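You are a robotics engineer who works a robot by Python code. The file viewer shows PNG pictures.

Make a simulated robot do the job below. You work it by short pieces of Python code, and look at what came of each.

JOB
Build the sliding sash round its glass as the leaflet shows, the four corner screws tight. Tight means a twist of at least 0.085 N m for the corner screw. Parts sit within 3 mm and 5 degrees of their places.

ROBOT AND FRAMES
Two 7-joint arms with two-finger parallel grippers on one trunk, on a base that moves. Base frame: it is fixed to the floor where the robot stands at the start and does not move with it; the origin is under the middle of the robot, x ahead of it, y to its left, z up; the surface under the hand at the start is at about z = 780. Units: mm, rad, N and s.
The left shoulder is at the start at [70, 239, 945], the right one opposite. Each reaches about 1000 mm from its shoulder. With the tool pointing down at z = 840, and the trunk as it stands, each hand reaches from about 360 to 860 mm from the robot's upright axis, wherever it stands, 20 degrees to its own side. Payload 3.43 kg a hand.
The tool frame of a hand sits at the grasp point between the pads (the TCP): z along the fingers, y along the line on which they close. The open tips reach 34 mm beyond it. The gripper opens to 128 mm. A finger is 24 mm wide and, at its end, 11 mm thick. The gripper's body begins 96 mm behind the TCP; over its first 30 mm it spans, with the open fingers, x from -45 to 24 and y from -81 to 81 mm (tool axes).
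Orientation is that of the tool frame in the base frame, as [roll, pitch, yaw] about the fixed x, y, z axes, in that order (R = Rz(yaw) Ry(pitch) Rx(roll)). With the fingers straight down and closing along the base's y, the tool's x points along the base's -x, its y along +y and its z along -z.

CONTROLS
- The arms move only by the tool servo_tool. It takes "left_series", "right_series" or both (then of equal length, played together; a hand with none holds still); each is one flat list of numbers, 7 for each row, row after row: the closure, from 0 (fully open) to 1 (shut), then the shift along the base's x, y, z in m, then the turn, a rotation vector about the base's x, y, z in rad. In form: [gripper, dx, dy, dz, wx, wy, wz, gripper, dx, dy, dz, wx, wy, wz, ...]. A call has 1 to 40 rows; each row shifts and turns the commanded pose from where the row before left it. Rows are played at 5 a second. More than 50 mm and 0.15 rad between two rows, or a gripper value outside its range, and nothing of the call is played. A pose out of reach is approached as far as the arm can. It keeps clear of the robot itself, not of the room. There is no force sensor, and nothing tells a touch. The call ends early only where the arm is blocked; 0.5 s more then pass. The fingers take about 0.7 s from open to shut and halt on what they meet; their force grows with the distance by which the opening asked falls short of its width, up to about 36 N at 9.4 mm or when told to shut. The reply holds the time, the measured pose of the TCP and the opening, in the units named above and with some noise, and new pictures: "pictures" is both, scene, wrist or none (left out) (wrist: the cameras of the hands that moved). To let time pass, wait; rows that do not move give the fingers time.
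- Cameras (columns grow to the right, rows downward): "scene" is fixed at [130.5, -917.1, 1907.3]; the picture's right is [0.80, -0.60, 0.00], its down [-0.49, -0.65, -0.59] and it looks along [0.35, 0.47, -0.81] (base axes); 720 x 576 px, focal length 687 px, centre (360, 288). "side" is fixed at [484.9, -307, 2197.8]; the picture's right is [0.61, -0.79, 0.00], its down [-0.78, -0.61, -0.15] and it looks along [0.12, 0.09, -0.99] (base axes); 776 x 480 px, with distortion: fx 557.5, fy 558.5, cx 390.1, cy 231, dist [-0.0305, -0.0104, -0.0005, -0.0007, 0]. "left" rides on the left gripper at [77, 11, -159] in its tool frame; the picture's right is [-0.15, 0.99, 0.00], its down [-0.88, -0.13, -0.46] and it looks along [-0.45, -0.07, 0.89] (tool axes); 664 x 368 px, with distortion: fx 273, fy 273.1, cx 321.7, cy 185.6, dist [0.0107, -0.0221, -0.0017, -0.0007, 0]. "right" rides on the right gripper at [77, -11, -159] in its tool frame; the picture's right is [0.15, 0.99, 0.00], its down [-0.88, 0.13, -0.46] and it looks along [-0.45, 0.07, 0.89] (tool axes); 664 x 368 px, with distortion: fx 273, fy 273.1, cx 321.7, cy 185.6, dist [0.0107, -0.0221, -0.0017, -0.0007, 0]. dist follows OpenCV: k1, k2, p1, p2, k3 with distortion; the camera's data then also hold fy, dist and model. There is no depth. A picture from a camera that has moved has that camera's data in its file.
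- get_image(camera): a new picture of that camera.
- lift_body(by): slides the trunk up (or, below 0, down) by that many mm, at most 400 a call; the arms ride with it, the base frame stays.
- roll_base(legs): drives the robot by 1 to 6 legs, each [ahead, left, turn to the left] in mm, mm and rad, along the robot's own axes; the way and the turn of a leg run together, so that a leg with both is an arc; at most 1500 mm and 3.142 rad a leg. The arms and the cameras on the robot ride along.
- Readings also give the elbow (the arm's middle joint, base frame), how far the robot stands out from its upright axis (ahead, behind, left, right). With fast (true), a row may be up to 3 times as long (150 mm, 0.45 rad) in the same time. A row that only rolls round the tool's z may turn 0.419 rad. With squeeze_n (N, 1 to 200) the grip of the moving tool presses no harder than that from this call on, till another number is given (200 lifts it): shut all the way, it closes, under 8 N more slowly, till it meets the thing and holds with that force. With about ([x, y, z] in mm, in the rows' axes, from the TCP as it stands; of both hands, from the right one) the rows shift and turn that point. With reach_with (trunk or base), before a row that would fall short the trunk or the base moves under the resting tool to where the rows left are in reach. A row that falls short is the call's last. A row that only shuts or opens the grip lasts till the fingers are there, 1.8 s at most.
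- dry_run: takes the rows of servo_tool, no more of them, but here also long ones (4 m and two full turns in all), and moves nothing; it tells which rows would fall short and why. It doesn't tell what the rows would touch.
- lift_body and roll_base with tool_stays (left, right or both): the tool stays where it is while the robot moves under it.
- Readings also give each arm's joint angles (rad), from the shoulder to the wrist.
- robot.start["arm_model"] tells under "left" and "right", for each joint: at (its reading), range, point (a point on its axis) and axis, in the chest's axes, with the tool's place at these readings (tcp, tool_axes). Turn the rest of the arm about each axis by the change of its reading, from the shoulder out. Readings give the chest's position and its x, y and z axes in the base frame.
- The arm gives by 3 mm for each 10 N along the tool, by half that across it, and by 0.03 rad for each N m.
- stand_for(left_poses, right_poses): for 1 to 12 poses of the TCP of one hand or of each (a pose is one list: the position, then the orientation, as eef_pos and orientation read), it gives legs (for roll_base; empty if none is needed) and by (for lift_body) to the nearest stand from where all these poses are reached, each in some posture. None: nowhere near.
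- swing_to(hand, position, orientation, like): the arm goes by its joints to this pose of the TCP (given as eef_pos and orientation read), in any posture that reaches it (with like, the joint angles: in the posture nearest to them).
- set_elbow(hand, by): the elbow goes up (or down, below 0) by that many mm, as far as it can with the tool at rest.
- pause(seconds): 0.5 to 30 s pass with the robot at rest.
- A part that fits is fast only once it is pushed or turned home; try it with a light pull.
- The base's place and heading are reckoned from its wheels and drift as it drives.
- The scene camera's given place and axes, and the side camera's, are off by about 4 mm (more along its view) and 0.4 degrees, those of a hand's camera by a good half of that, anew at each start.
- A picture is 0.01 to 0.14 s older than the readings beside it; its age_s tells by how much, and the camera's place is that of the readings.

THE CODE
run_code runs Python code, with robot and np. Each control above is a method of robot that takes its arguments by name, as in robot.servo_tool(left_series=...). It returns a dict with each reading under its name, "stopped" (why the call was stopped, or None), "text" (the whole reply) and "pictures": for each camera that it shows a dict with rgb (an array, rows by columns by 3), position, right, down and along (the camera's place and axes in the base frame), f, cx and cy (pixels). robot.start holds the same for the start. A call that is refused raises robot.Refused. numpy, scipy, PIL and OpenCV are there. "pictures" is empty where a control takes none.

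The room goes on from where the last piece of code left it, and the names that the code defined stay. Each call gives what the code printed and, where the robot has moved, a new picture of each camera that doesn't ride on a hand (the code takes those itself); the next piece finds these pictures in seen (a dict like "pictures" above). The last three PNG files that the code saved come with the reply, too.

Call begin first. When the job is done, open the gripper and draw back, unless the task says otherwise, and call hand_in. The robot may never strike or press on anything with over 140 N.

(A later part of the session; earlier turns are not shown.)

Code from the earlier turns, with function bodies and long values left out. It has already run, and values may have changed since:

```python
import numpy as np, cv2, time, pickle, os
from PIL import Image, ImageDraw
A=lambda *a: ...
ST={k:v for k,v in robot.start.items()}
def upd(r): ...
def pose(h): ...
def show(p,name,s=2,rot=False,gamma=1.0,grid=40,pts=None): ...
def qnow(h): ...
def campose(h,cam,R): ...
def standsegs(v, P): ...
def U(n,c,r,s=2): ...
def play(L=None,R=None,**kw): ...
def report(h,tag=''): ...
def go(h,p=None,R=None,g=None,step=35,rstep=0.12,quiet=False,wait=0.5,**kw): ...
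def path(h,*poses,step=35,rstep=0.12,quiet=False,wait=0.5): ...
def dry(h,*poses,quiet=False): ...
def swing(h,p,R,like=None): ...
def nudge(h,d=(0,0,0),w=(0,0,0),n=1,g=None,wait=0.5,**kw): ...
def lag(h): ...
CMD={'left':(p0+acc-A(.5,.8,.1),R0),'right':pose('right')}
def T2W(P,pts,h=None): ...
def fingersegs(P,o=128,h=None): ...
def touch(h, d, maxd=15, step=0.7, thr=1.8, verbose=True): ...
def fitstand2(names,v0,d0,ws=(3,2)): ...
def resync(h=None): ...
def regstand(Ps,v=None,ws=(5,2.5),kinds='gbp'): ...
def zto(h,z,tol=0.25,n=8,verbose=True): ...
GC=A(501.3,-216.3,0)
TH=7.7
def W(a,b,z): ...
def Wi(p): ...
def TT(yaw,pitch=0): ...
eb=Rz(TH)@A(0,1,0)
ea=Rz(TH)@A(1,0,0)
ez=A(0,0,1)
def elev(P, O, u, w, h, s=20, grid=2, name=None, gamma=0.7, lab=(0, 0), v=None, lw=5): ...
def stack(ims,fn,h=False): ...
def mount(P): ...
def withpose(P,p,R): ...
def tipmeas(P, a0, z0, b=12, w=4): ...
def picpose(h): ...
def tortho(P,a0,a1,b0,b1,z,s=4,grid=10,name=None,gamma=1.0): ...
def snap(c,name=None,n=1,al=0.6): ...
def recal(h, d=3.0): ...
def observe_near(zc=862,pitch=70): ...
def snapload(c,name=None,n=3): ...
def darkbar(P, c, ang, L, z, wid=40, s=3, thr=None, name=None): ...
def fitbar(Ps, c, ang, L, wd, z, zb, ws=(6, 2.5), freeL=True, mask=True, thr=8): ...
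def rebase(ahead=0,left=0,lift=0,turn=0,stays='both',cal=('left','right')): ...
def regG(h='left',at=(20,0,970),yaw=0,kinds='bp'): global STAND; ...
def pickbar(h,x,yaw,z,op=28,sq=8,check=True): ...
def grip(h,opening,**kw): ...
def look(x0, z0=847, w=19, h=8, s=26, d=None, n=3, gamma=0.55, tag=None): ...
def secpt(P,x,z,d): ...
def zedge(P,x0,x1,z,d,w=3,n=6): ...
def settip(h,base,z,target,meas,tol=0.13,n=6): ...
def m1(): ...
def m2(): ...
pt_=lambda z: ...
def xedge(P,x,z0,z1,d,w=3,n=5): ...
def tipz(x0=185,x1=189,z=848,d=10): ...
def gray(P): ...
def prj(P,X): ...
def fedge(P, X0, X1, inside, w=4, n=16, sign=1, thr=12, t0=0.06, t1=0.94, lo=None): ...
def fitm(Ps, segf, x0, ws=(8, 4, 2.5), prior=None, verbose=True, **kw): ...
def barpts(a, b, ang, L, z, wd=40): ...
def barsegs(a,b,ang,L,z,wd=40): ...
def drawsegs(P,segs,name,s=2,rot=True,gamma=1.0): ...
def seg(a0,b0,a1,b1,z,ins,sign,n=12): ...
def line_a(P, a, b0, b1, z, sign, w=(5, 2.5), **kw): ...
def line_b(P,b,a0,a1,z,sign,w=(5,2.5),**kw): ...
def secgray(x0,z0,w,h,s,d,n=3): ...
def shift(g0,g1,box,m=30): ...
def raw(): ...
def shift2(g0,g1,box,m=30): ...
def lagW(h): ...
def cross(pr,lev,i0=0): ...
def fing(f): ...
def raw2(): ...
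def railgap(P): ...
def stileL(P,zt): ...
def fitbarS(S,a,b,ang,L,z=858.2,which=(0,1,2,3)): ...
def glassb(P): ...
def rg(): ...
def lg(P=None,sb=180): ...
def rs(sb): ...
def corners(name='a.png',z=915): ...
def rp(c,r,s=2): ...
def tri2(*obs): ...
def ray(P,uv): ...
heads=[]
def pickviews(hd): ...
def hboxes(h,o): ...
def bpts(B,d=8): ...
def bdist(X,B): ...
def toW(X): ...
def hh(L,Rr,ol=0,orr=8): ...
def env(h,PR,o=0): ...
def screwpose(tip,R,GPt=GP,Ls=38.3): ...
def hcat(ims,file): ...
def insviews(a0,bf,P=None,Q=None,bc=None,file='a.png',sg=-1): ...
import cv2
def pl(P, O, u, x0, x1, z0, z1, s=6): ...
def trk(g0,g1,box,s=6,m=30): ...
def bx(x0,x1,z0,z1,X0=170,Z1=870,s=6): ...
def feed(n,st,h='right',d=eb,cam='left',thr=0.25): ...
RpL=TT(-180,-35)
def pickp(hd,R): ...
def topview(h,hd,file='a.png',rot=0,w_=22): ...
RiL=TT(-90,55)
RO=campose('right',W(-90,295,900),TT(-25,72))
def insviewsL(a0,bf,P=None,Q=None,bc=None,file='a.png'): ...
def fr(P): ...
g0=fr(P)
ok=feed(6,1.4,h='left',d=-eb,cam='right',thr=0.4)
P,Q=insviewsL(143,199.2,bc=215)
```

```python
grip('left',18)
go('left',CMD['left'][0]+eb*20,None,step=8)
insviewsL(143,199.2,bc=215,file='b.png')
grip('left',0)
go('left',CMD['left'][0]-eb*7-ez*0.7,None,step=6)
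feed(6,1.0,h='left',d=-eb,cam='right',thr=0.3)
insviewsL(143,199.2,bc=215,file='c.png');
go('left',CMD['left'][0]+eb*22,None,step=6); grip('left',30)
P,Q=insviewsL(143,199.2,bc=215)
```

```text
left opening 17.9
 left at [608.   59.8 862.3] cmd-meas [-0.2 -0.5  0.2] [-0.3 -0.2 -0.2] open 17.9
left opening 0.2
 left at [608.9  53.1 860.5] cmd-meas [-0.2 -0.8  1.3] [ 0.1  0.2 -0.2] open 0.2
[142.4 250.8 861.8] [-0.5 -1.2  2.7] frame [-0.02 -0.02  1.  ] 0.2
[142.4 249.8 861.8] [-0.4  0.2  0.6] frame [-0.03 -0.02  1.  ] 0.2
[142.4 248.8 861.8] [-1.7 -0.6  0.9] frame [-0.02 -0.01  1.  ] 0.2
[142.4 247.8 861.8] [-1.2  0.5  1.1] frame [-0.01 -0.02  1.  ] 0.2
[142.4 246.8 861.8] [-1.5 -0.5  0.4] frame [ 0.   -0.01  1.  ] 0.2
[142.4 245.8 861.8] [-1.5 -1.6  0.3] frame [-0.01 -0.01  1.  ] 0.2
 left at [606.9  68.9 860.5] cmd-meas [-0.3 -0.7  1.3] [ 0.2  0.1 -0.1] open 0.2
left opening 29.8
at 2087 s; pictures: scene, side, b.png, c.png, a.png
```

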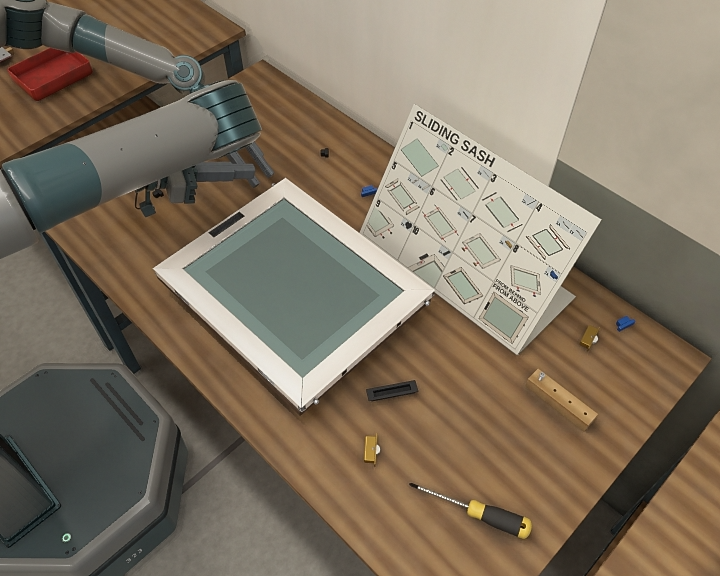

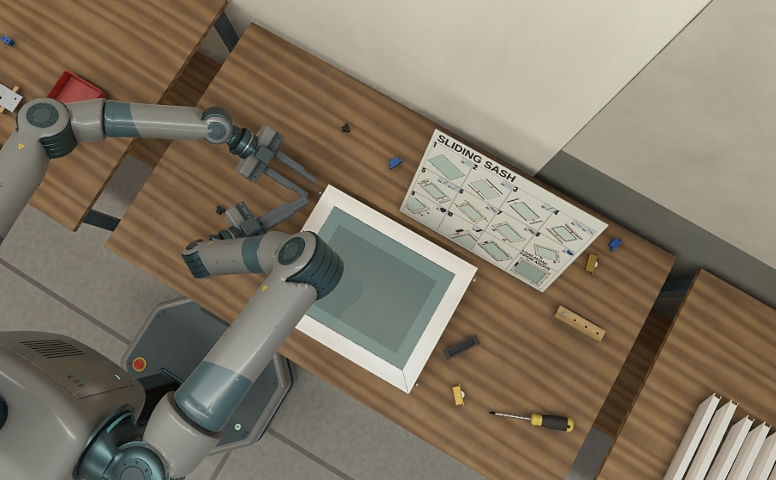

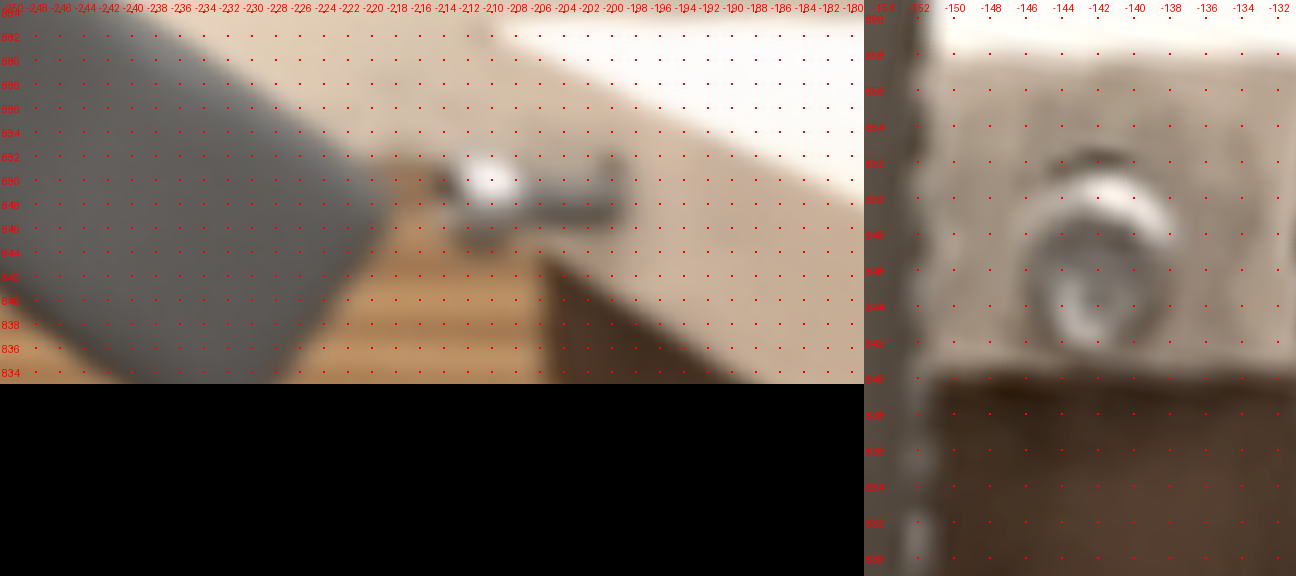

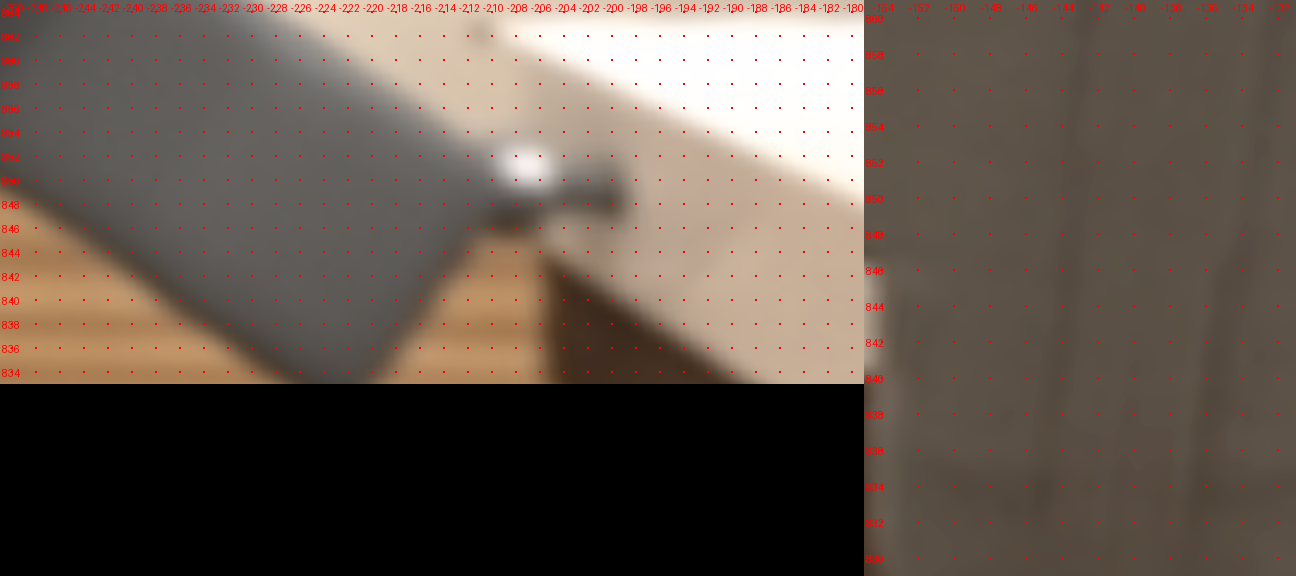

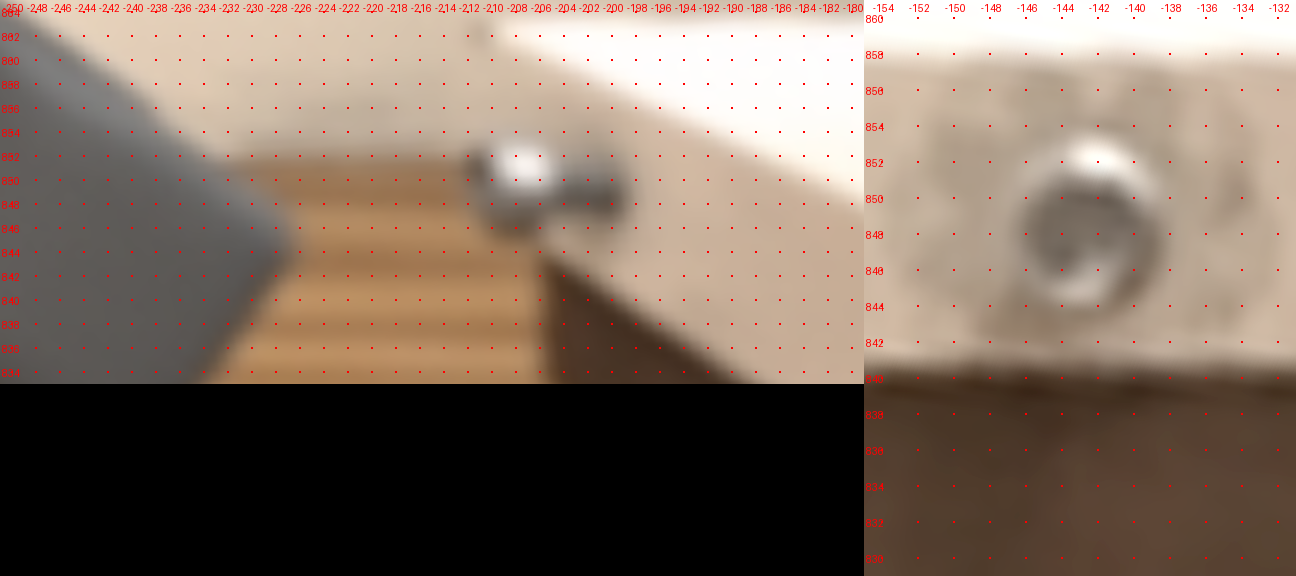

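```python
wpR=[(RO[0]+ez*30-eb*25,RO[1]),(W(80,150,1000),TT(0,35)),(W(0,86,1050),TT(20,20))]
wpL=[(W(143,330,900),RiL),(W(100,400,1000),TT(-110,30)),(W(80,380,1000),TT(-150,-10)),(W(80,350,1000),RpL)]
for q in wpR: print(hh(CMD['left'],q,30,0),env('right',q))
for q in wpL: print(hh(q,wpR[-1],30,0),env('left',q,30))
if dry('right',*wpR) and dry('left',*wpL):
    path('right',*wpR); path('left',*wpL); grip('left',20)
    r=upd(robot.roll_base(legs=[[0,-400,0],[0,-406,0]])); print(r['stopped'],ST['robot x, y, heading'],Wi(A(*ST['robot x, y, heading'][:2],0))); resync(); recal('left')
    print(Wi(pose('left')[0]))
    pl0=pickp(heads[0],RpL); print(env('left',(pl0,RpL),20),hh((pl0,RpL),CMD['right'],20,0))
    wp=[(pl0+ez*70,RpL),(pl0+ez*35,RpL)]
    if dry('left',*wp): path('left',*wp)
    Q=topview('left',heads[0]); show(Q,'b.png')
```

```text
40.8 {'table': 117, 'sash': 49, 'block': 635, 'leaf': 999}
134.7 {'table': 185, 'sash': 107, 'block': 583, 'leaf': 999}
230.9 {'table': 234, 'sash': 156, 'block': 560, 'leaf': 999}
252.5 {'table': 90, 'sash': 92, 'block': 736, 'leaf': 999}
274.8 {'table': 184, 'sash': 196, 'block': 819, 'leaf': 999}
122.0 {'table': 184, 'sash': 180, 'block': 769, 'leaf': 999}
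96.7 {'table': 185, 'sash': 157, 'block': 763, 'leaf': 999}
5 rows: every row is in reach
8 rows: every row is in reach
 right at [ 489.7 -133.3 1047.8] cmd-meas [0.1 2.2 2.2] [-0.  -0.1 -0. ] open 0.0
 left at [533.6 141.2 999. ] cmd-meas [0.1 0.1 1. ] [-0.1 -0.1 -0.1] open 29.8
left opening 20.0
None [19.2, -716.1, 0.108] [-544.719 -430.699    0.   ]
left cmd offset [-0.86 -0.7  -0.05] [ 0.06 -0.01 -0.02] sd [0.51 0.49 0.41] [0.03 0.02 0.04]
[  63.384 -461.151  998.4  ]
{'table': 36, 'sash': 170, 'block': 0, 'leaf': 140} 169.0
3 rows: every row is in reach
 left at [ 736.2 -646.2  884.1] cmd-meas [-0.7  0.4  1.6] [-0.  -0.1  0.2] open 20.0
at 2114 s; pictures: scene, side, a.png, b.png
```

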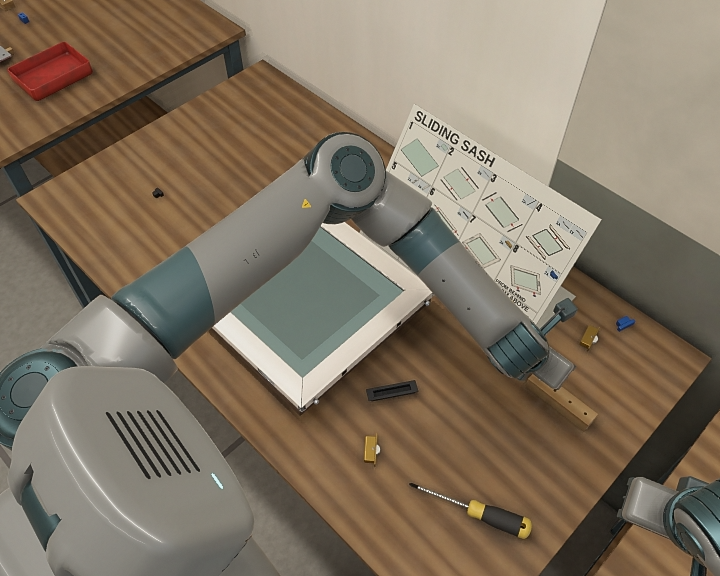

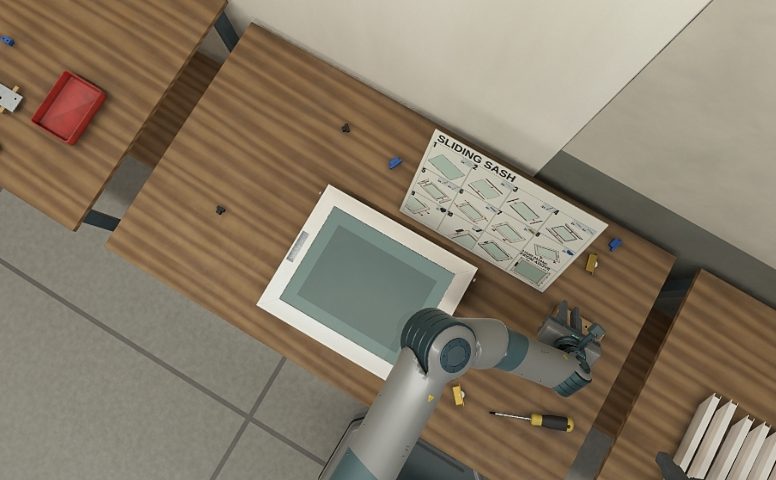

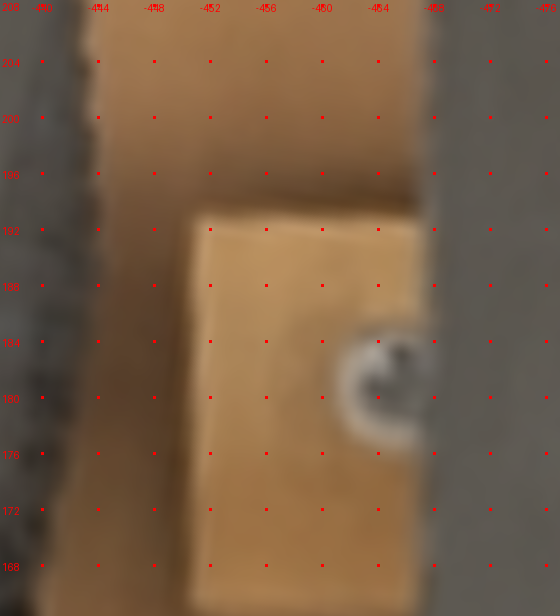

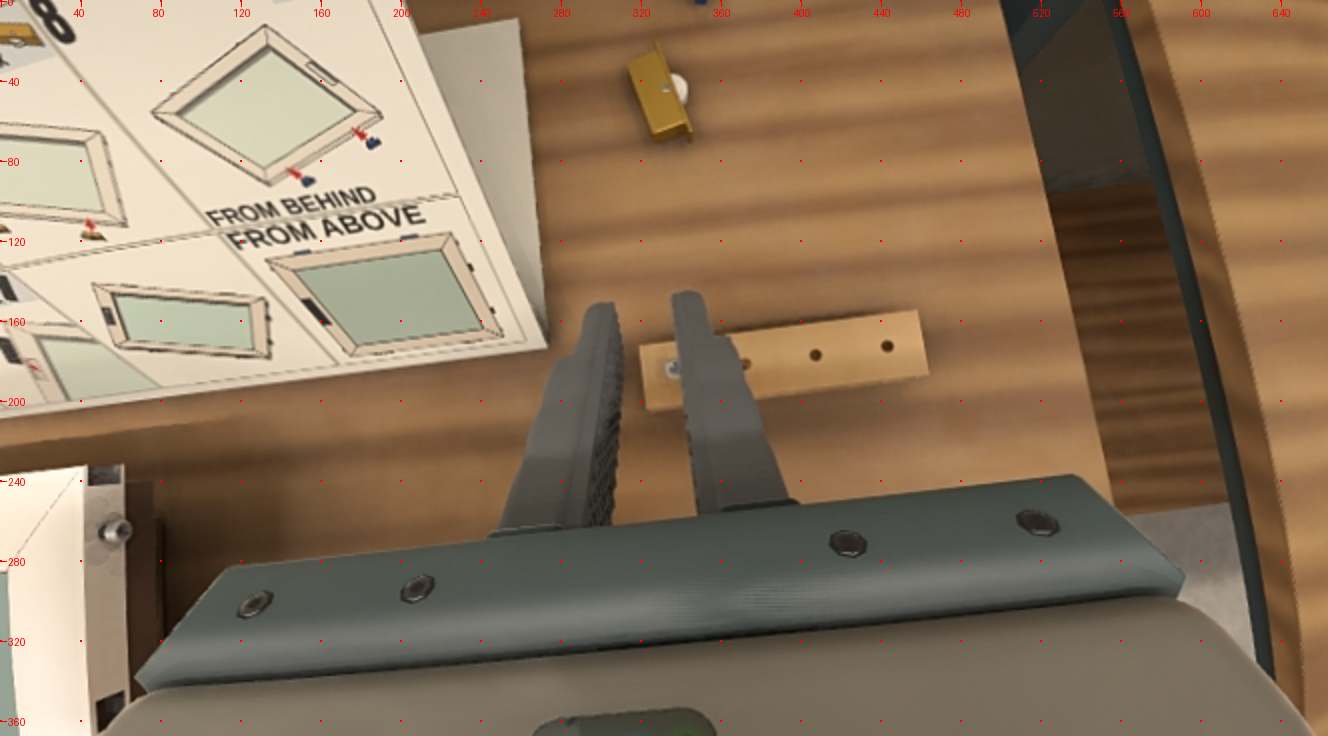

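```python
hd0=W(181.2,-465.1,825.7); pl0=pickp(hd0,RpL)
go('left',pl0+ez*30,RpL,step=8); go('left',pl0+ez*13,RpL,step=6)
Q=topview('left',hd0)
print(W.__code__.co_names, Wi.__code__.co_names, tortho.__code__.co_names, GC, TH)
```

```text
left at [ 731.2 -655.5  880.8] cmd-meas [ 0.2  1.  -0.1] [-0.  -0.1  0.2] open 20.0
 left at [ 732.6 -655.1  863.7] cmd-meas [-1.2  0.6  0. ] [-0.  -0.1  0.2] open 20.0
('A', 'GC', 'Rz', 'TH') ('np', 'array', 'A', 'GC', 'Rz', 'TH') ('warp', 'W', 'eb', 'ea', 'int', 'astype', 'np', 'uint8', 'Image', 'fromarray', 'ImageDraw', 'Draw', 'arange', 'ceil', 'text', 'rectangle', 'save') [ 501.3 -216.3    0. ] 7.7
at 2117 s; pictures: scene, side, a.png
```

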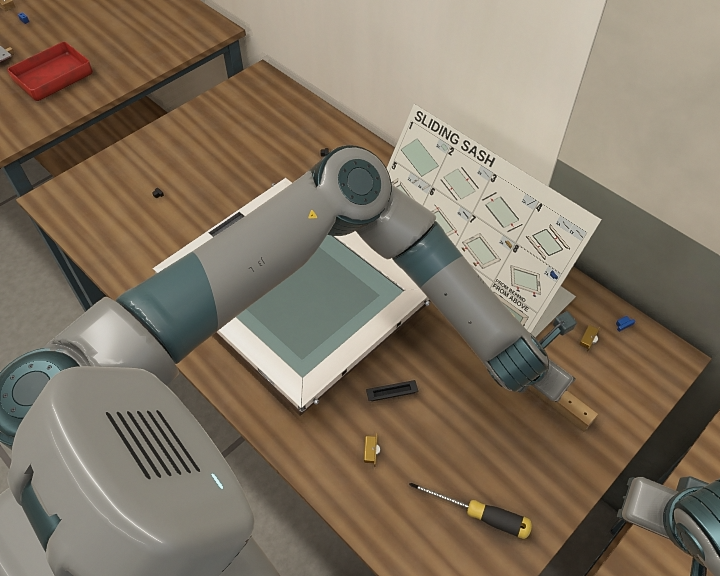

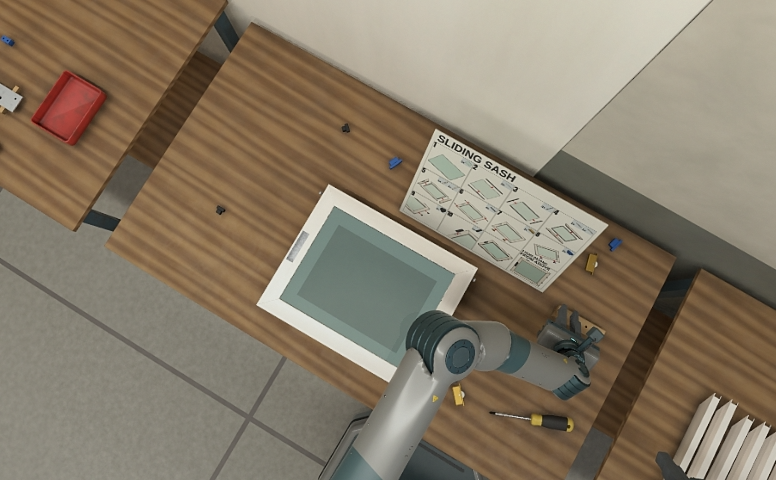

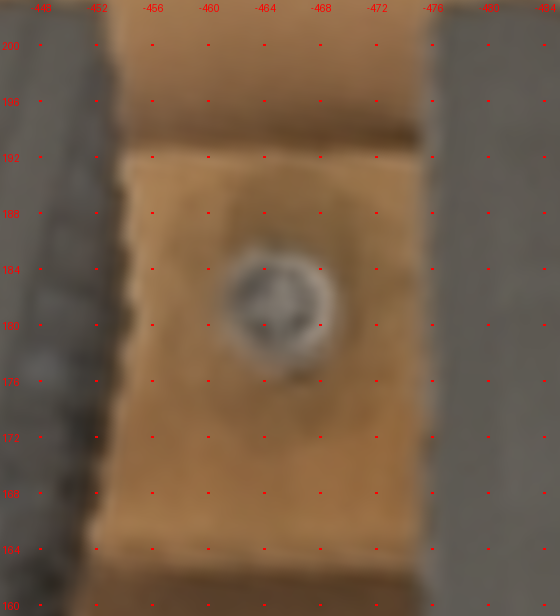

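```python
go('left',pl0+ez*3,RpL,step=6); nudge('left',-ez*3)
Q=topview('left',hd0)
grip('left',12); grip('left',0,squeeze_n=25)
for i in range(2): nudge('left',ez*5); print(lagW('left'), ST['left_opening'])
go('left',CMD['left'][0]+ez*35,RpL,step=6)
Q=snap('left','l',n=2); show(Q,'b.png')
wp=[(W(140,-460,960),RpL),(W(80,-400,1000),TT(-150,-10)),(W(30,-370,1000),TT(-115,25)),(W(0,-380,1000),RiL)]
for q in wp: print(hh(q,CMD['right'],8,0),env('left',q,8))
if ST['left_opening']>6 and dry('left',*wp): path('left',*wp)
print(ST['left_joint angles'],ST['left_opening'])
```

```text
left at [ 731.4 -655.6  853.5] cmd-meas [0.  1.1 0.2] [-0.  -0.1  0.2] open 20.0
left opening 12.0
left opening 7.9
[ 0.5  0.7 -0.2] 7.9
[0.5 0.8 0.2] 7.9
 left at [ 731.8 -653.3  895.4] cmd-meas [-0.4 -1.2  0.3] [ 0.  -0.2 -0. ] open 7.9
117.2 {'table': 145, 'sash': 228, 'block': 100, 'leaf': 226}
158.7 {'table': 184, 'sash': 199, 'block': 160, 'leaf': 189}
282.9 {'table': 184, 'sash': 188, 'block': 195, 'leaf': 232}
284.2 {'table': 190, 'sash': 136, 'block': 213, 'leaf': 235}
8 rows: every row is in reach
 left at [ 552.6 -593.6  998.9] cmd-meas [-0.4  0.7  1.1] [ 0.1 -0.2 -0. ] open 7.9
[1.497, 0.864, -1.752, 1.997, 2.084, -0.548, -0.817] 7.9
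at 2134 s; pictures: scene, side, a.png, b.png
```

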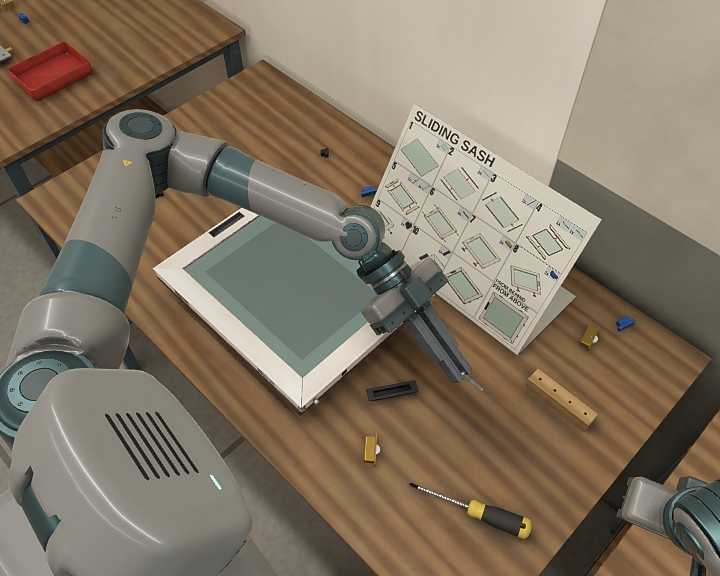

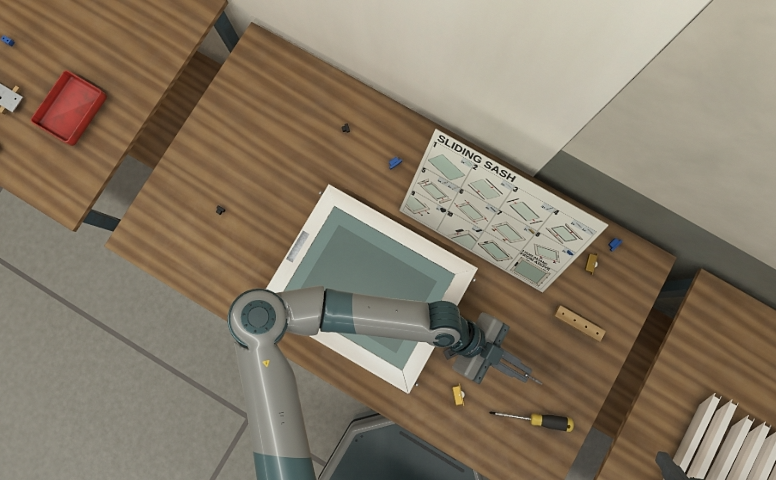

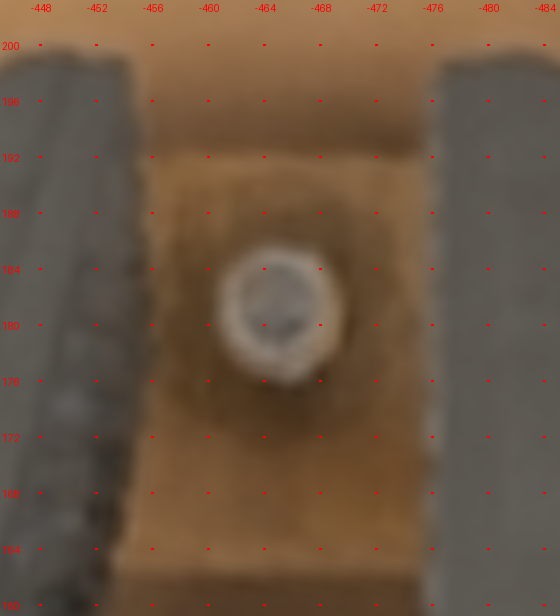

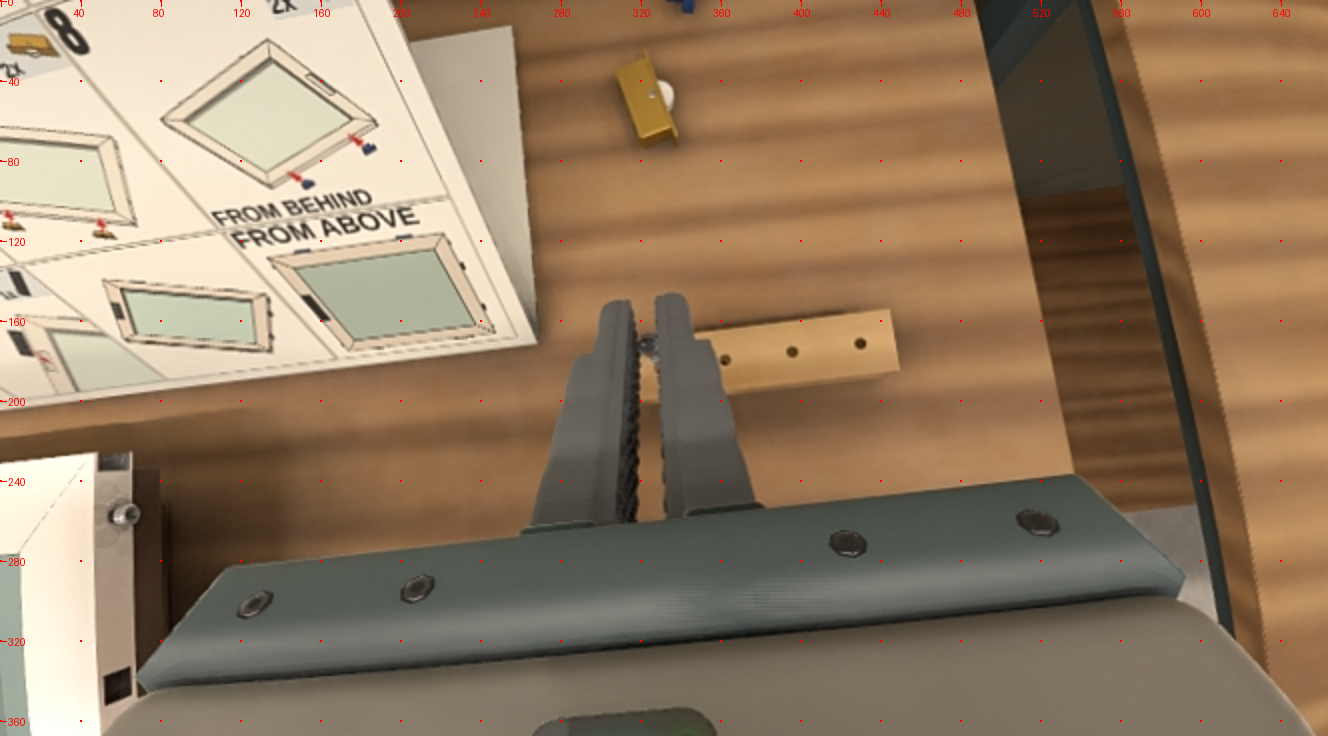

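```python
def baseW(): 
    x,y,t=ST['robot x, y, heading']; w=Wi(A(x,y,0)); return np.round([w[0],w[1],np.degrees(t)-TH],1)
def drive(a,b,turn=None,stays=None):
    x,y,t=ST['robot x, y, heading']; d=W(a,b,0)-A(x,y,0); c,s=np.cos(t),np.sin(t)
    legs=[[float(c*d[0]+s*d[1]),float(-s*d[0]+c*d[1]),0.]]
    if turn is not None and abs(np.radians(TH+turn)-t)>0.01: legs.append([0.,0.,float(np.radians(TH+turn)-t)])
    kw={'tool_stays':stays} if stays else {}
    r=upd(robot.roll_base(legs=legs,**kw)); resync(); print('drive',r['stopped'],baseW(),'L',Wi(pose('left')[0]).round(),'R',Wi(pose('right')[0]).round()); return r
drive(-600,365); drive(-812,365,0)
recal('left')
RO=campose('right',W(-90-284,288,900),TT(-25,72))
stL=screwpose(W(-141,232,849),RiL)
wpR=[(W(80-284,180,1000),TT(0,35)),(RO[0]+ez*30+ea*10,RO[1]),RO]
wpL=[(W(-141,400,950),RiL),(stL[0]+ez*20,RiL),stL]
for q in wpR: print(hh(CMD['left'],q,8,0),env('right',q))
print(dry('right',*wpR),dry('left',*wpL))
```

```text
drive None [-601.9  372.4   -1.9] L [ -59.  421. 1000.] R [ -83.   76. 1047.]
drive None [-811.6  363.8   -0.1] L [-269.  427. 1000.] R [-283.   82. 1049.]
left cmd offset [0.81 0.54 0.96] [ 0.03 -0.01  0.16] sd [0.57 0.23 0.51] [0.04 0.02 0.03]
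150.8 {'table': 185, 'sash': 109, 'block': 713, 'leaf': 999}
30.7 {'table': 117, 'sash': 74, 'block': 733, 'leaf': 999}
34.9 {'table': 87, 'sash': 46, 'block': 734, 'leaf': 999}
5 rows: every row is in reach
5 rows: every row is in reach
True True
at 2149 s; pictures: scene, side
```

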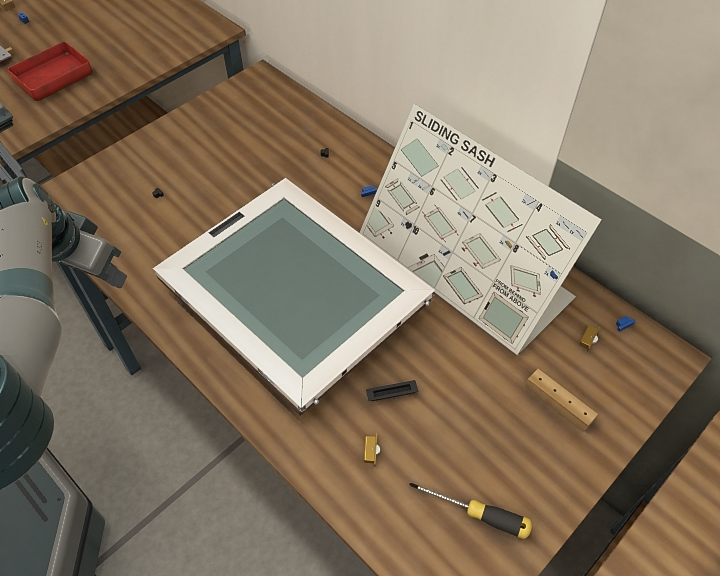

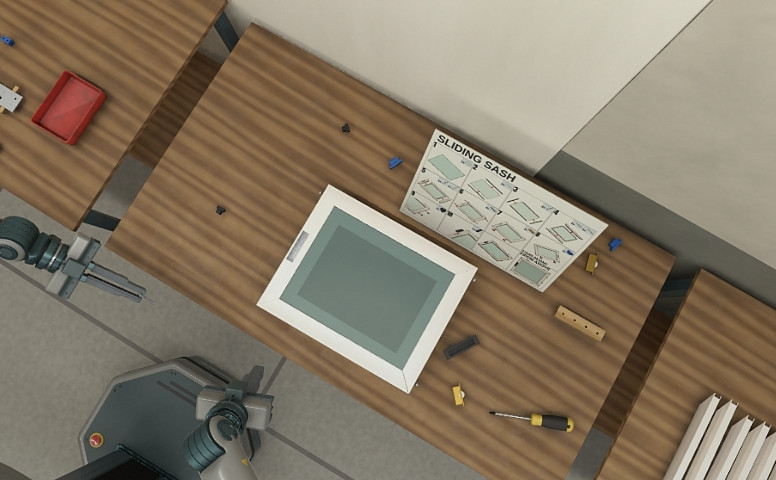

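```python
stL=screwpose(W(-143,240,849),RiL)
path('left',wpL[0])
path('right',*wpR)
path('left',(stL[0]+ez*20,RiL)); go('left',*stL,step=10)
P,Q=insviewsL(-143,200,bc=220); show(P,'b.png',rot=True); show(Q,'c.png',rot=True)
```

```text
left at [309.9 162.8 948.6] cmd-meas [-1.9 -1.6  1.4] [ 0.1 -0.2  0.1] open 7.9
 right at [262.4 -22.2 922.8] cmd-meas [ 0.1 -0.3  1.3] [-0.1 -0.  -0.2] open 0.0
 left at [320.3  66.  881.3] cmd-meas [-1.5  0.6 -0.5] [ 0.1 -0.2  0.1] open 7.9
 left at [320.1  65.2 862.6] cmd-meas [-1.3  1.4 -1.8] [ 0.2 -0.1 -0.1] open 7.9
at 2158 s; pictures: scene, side, a.png, b.png, c.png
```

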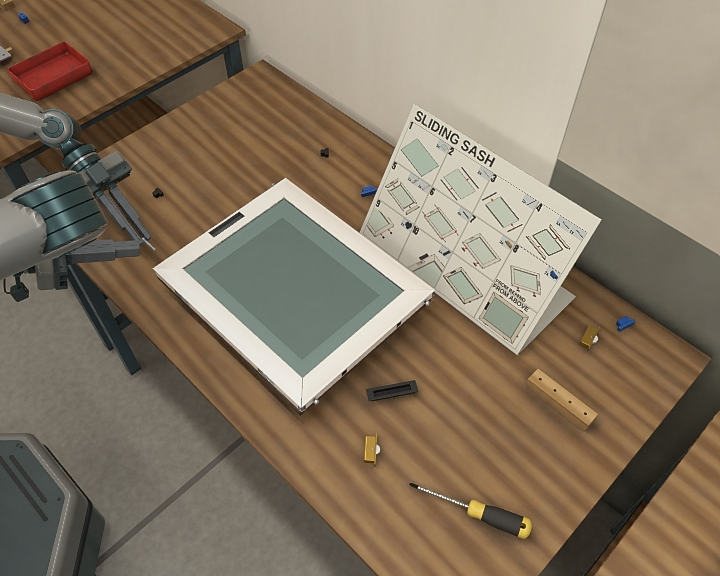

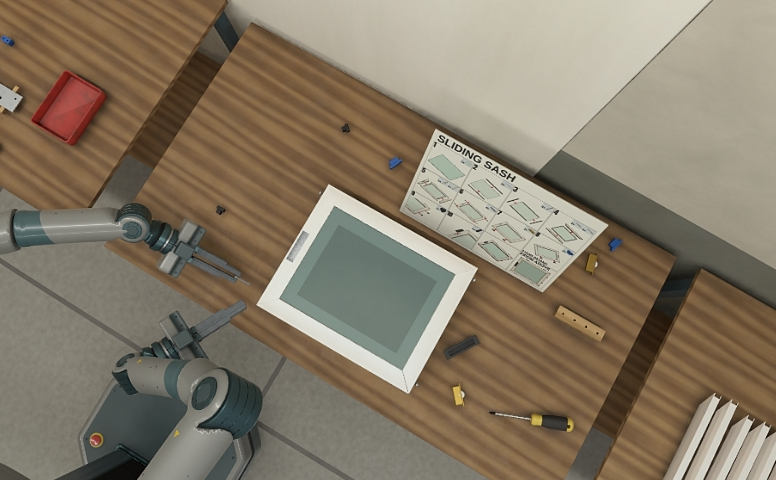

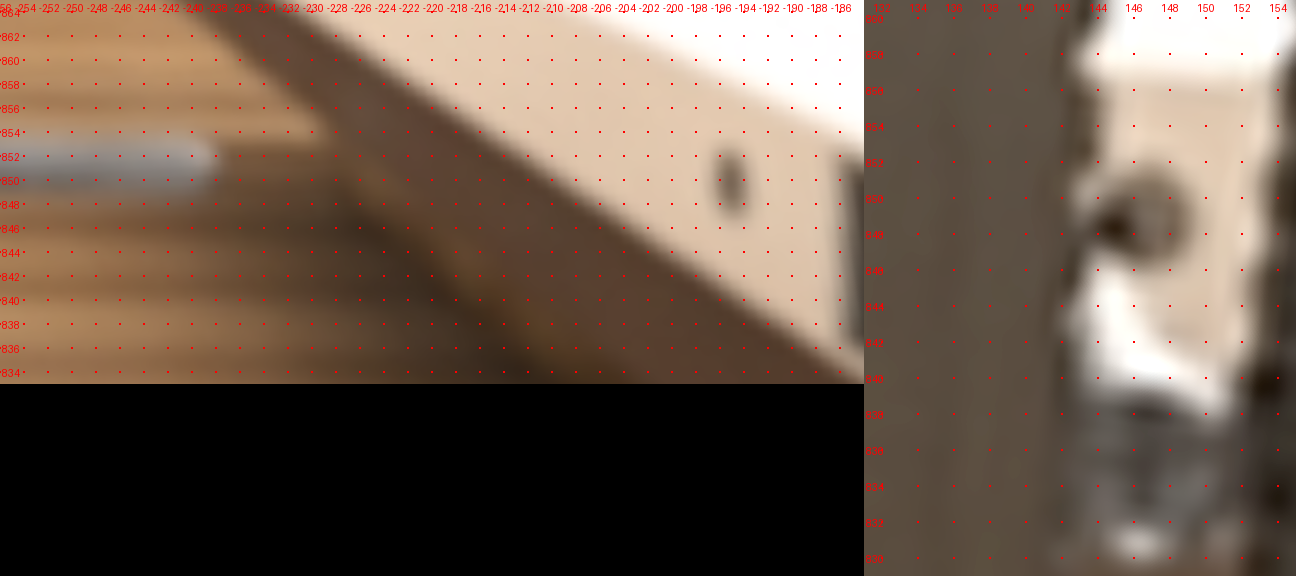

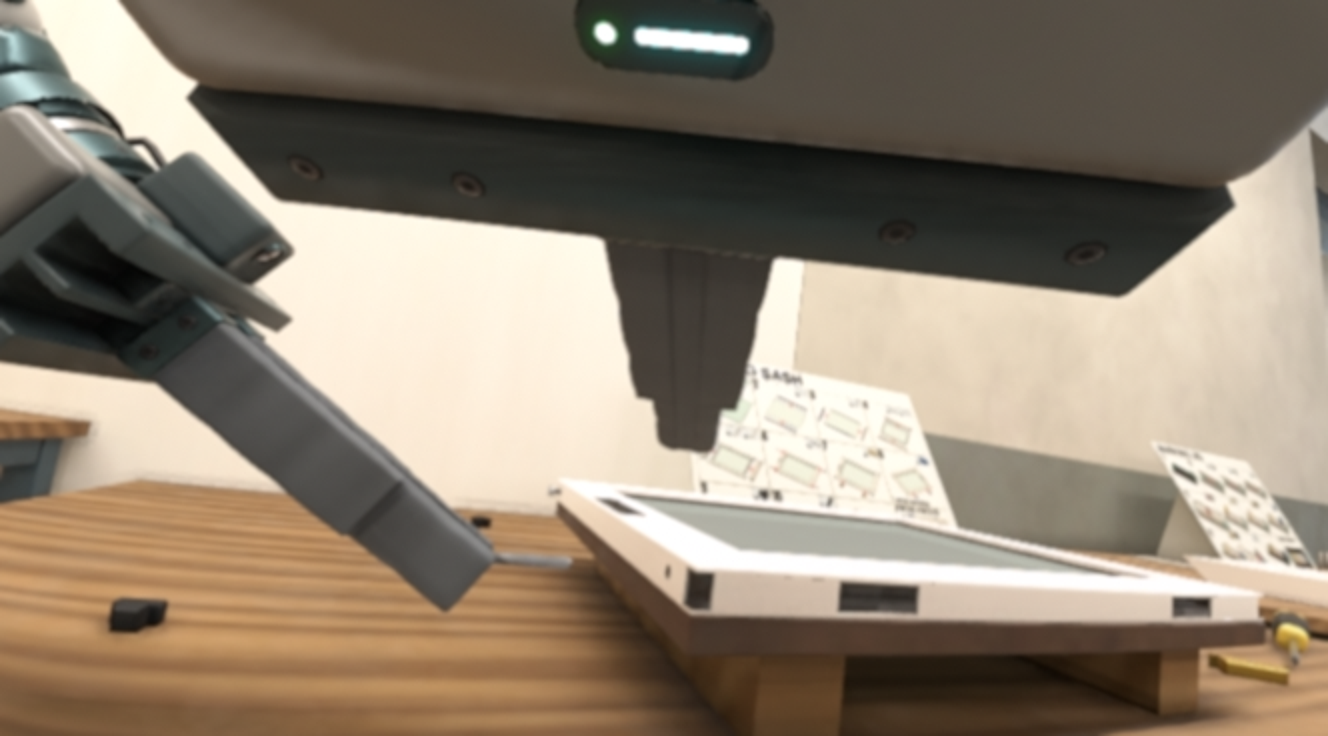

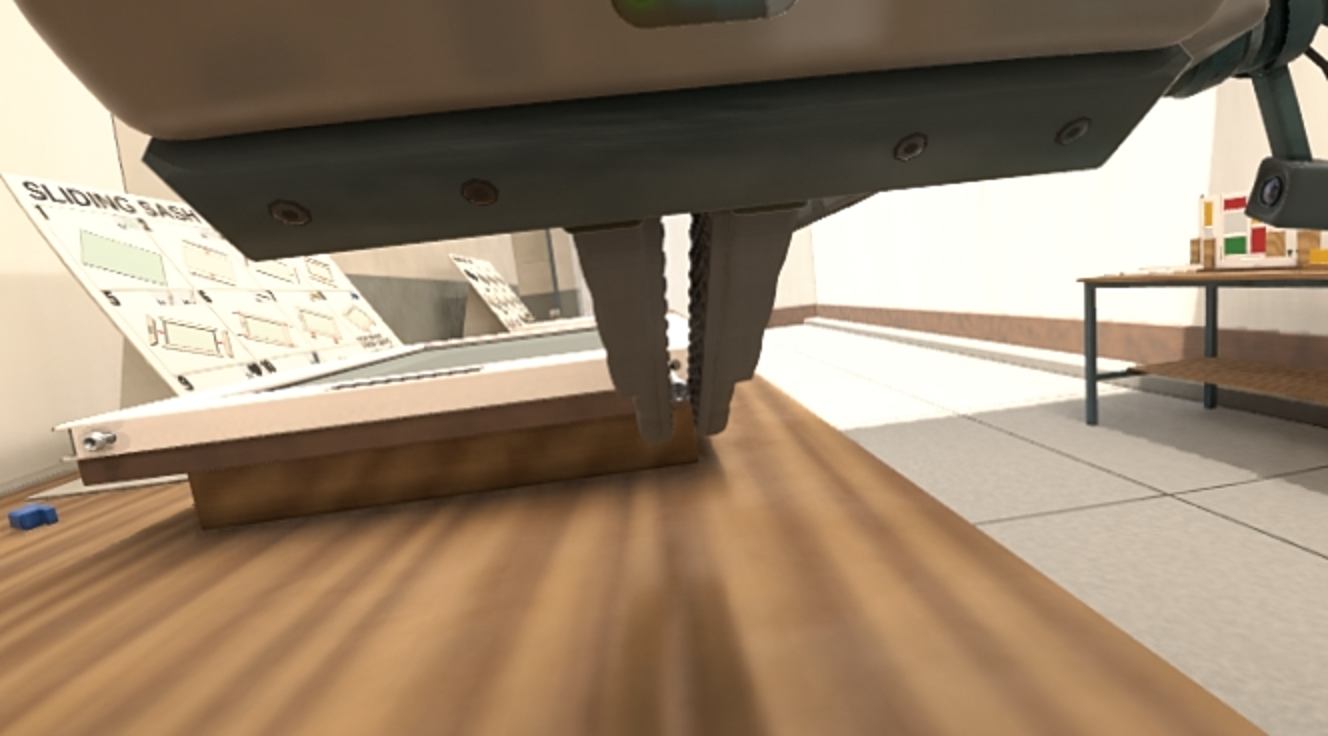

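```python
go('left',CMD['left'][0]-eb*32-ea*4.6-ez*0.5,None,step=8)
nudge('left',-eb*4)
P,Q=insviewsL(-146.4,196.5,bc=212)
```

```text
left at [319.4  34.7 860.4] cmd-meas [-0.9 -0.4 -0.1] [ 0.2 -0.1 -0.1] open 7.9
at 2161 s; pictures: scene, side, a.png
```

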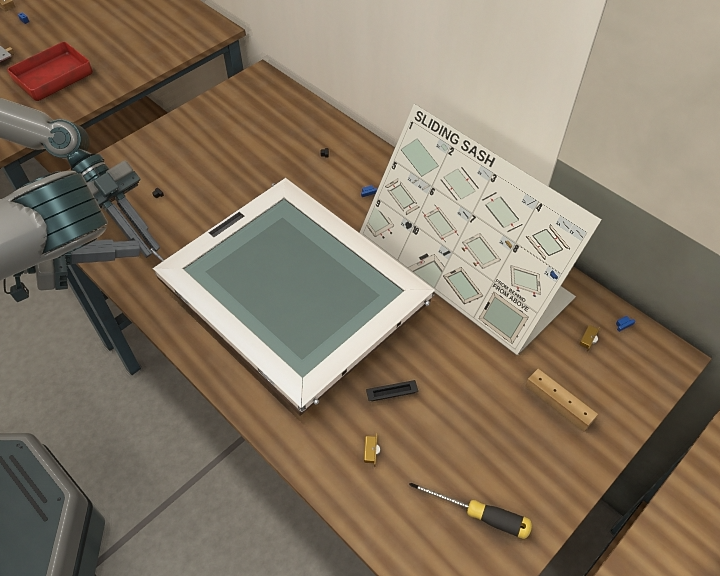

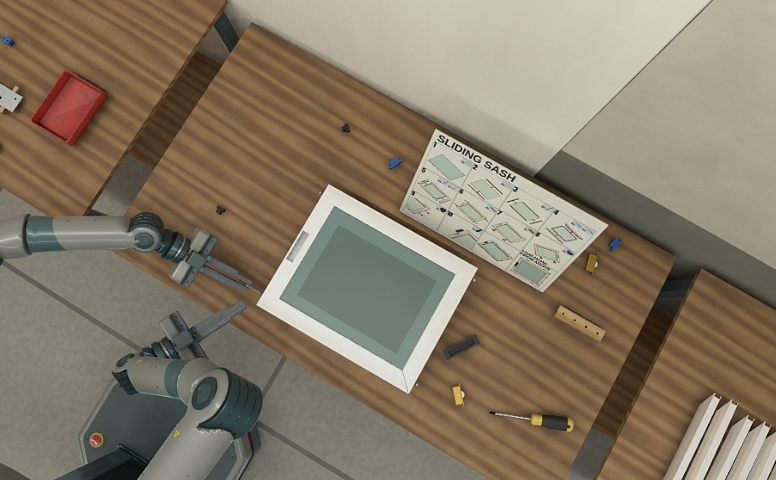

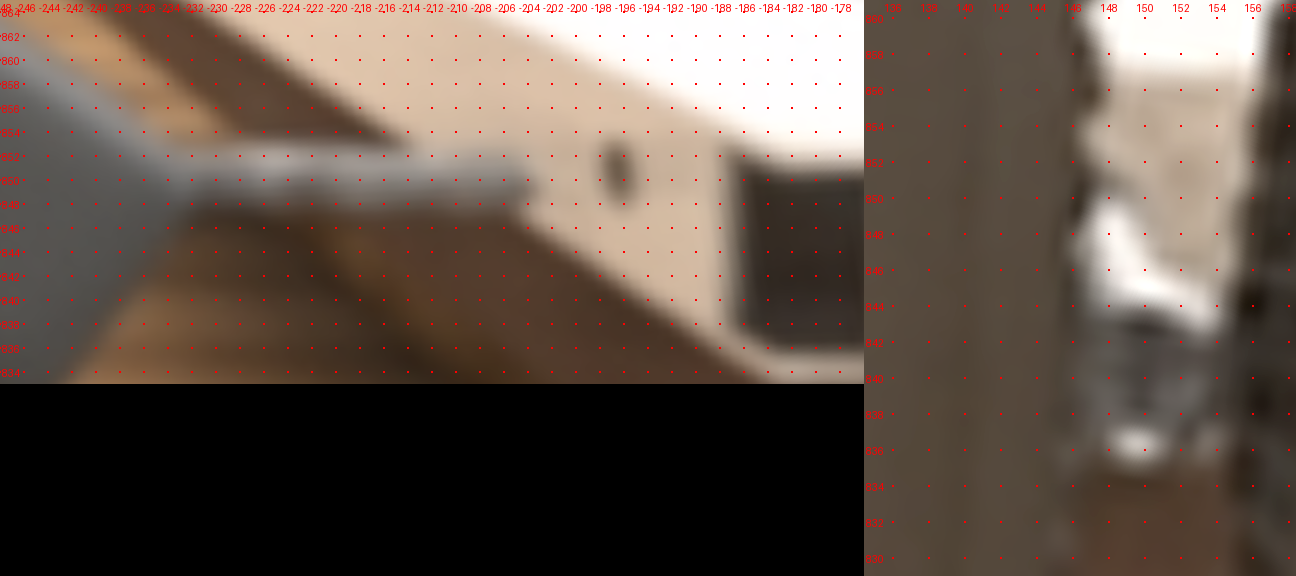

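```python
nudge('left',ea*0.6-eb*3+ez*0.2)
P,Q=insviewsL(-146.4,196.5,bc=212,file='b.png')
g0=fr(P); BXN=(3*300,3*322,3*58,3*86)
Image.fromarray(g0[100:400,700:1200].astype(np.uint8)).save('c.png')
ok=feed(5,1.3,h='left',d=-eb,cam='right',thr=0.25)
P,Q=insviewsL(-146.4,196.5,bc=212)
```

```text
[-147.   264.5  860.5] [-1.2  0.6 -0.5] frame [-0.02  0.01  1.  ] 7.9
[-147.   263.2  860.5] [-0.9 -0.9 -1.1] frame [-0.01  0.01  1.  ] 7.9
[-147.   261.9  860.5] [-0.9  0.4 -1.9] frame [-0. -0.  1.] 7.9
[-147.   260.6  860.5] [-0.7  0.7 -0.2] frame [0.   0.01 1.  ] 7.9
[-147.   259.3  860.5] [-0.8  1.1  0.1] frame [0.01 0.02 1.  ] 7.9
at 2168 s; pictures: scene, side, b.png, c.png, a.png
```

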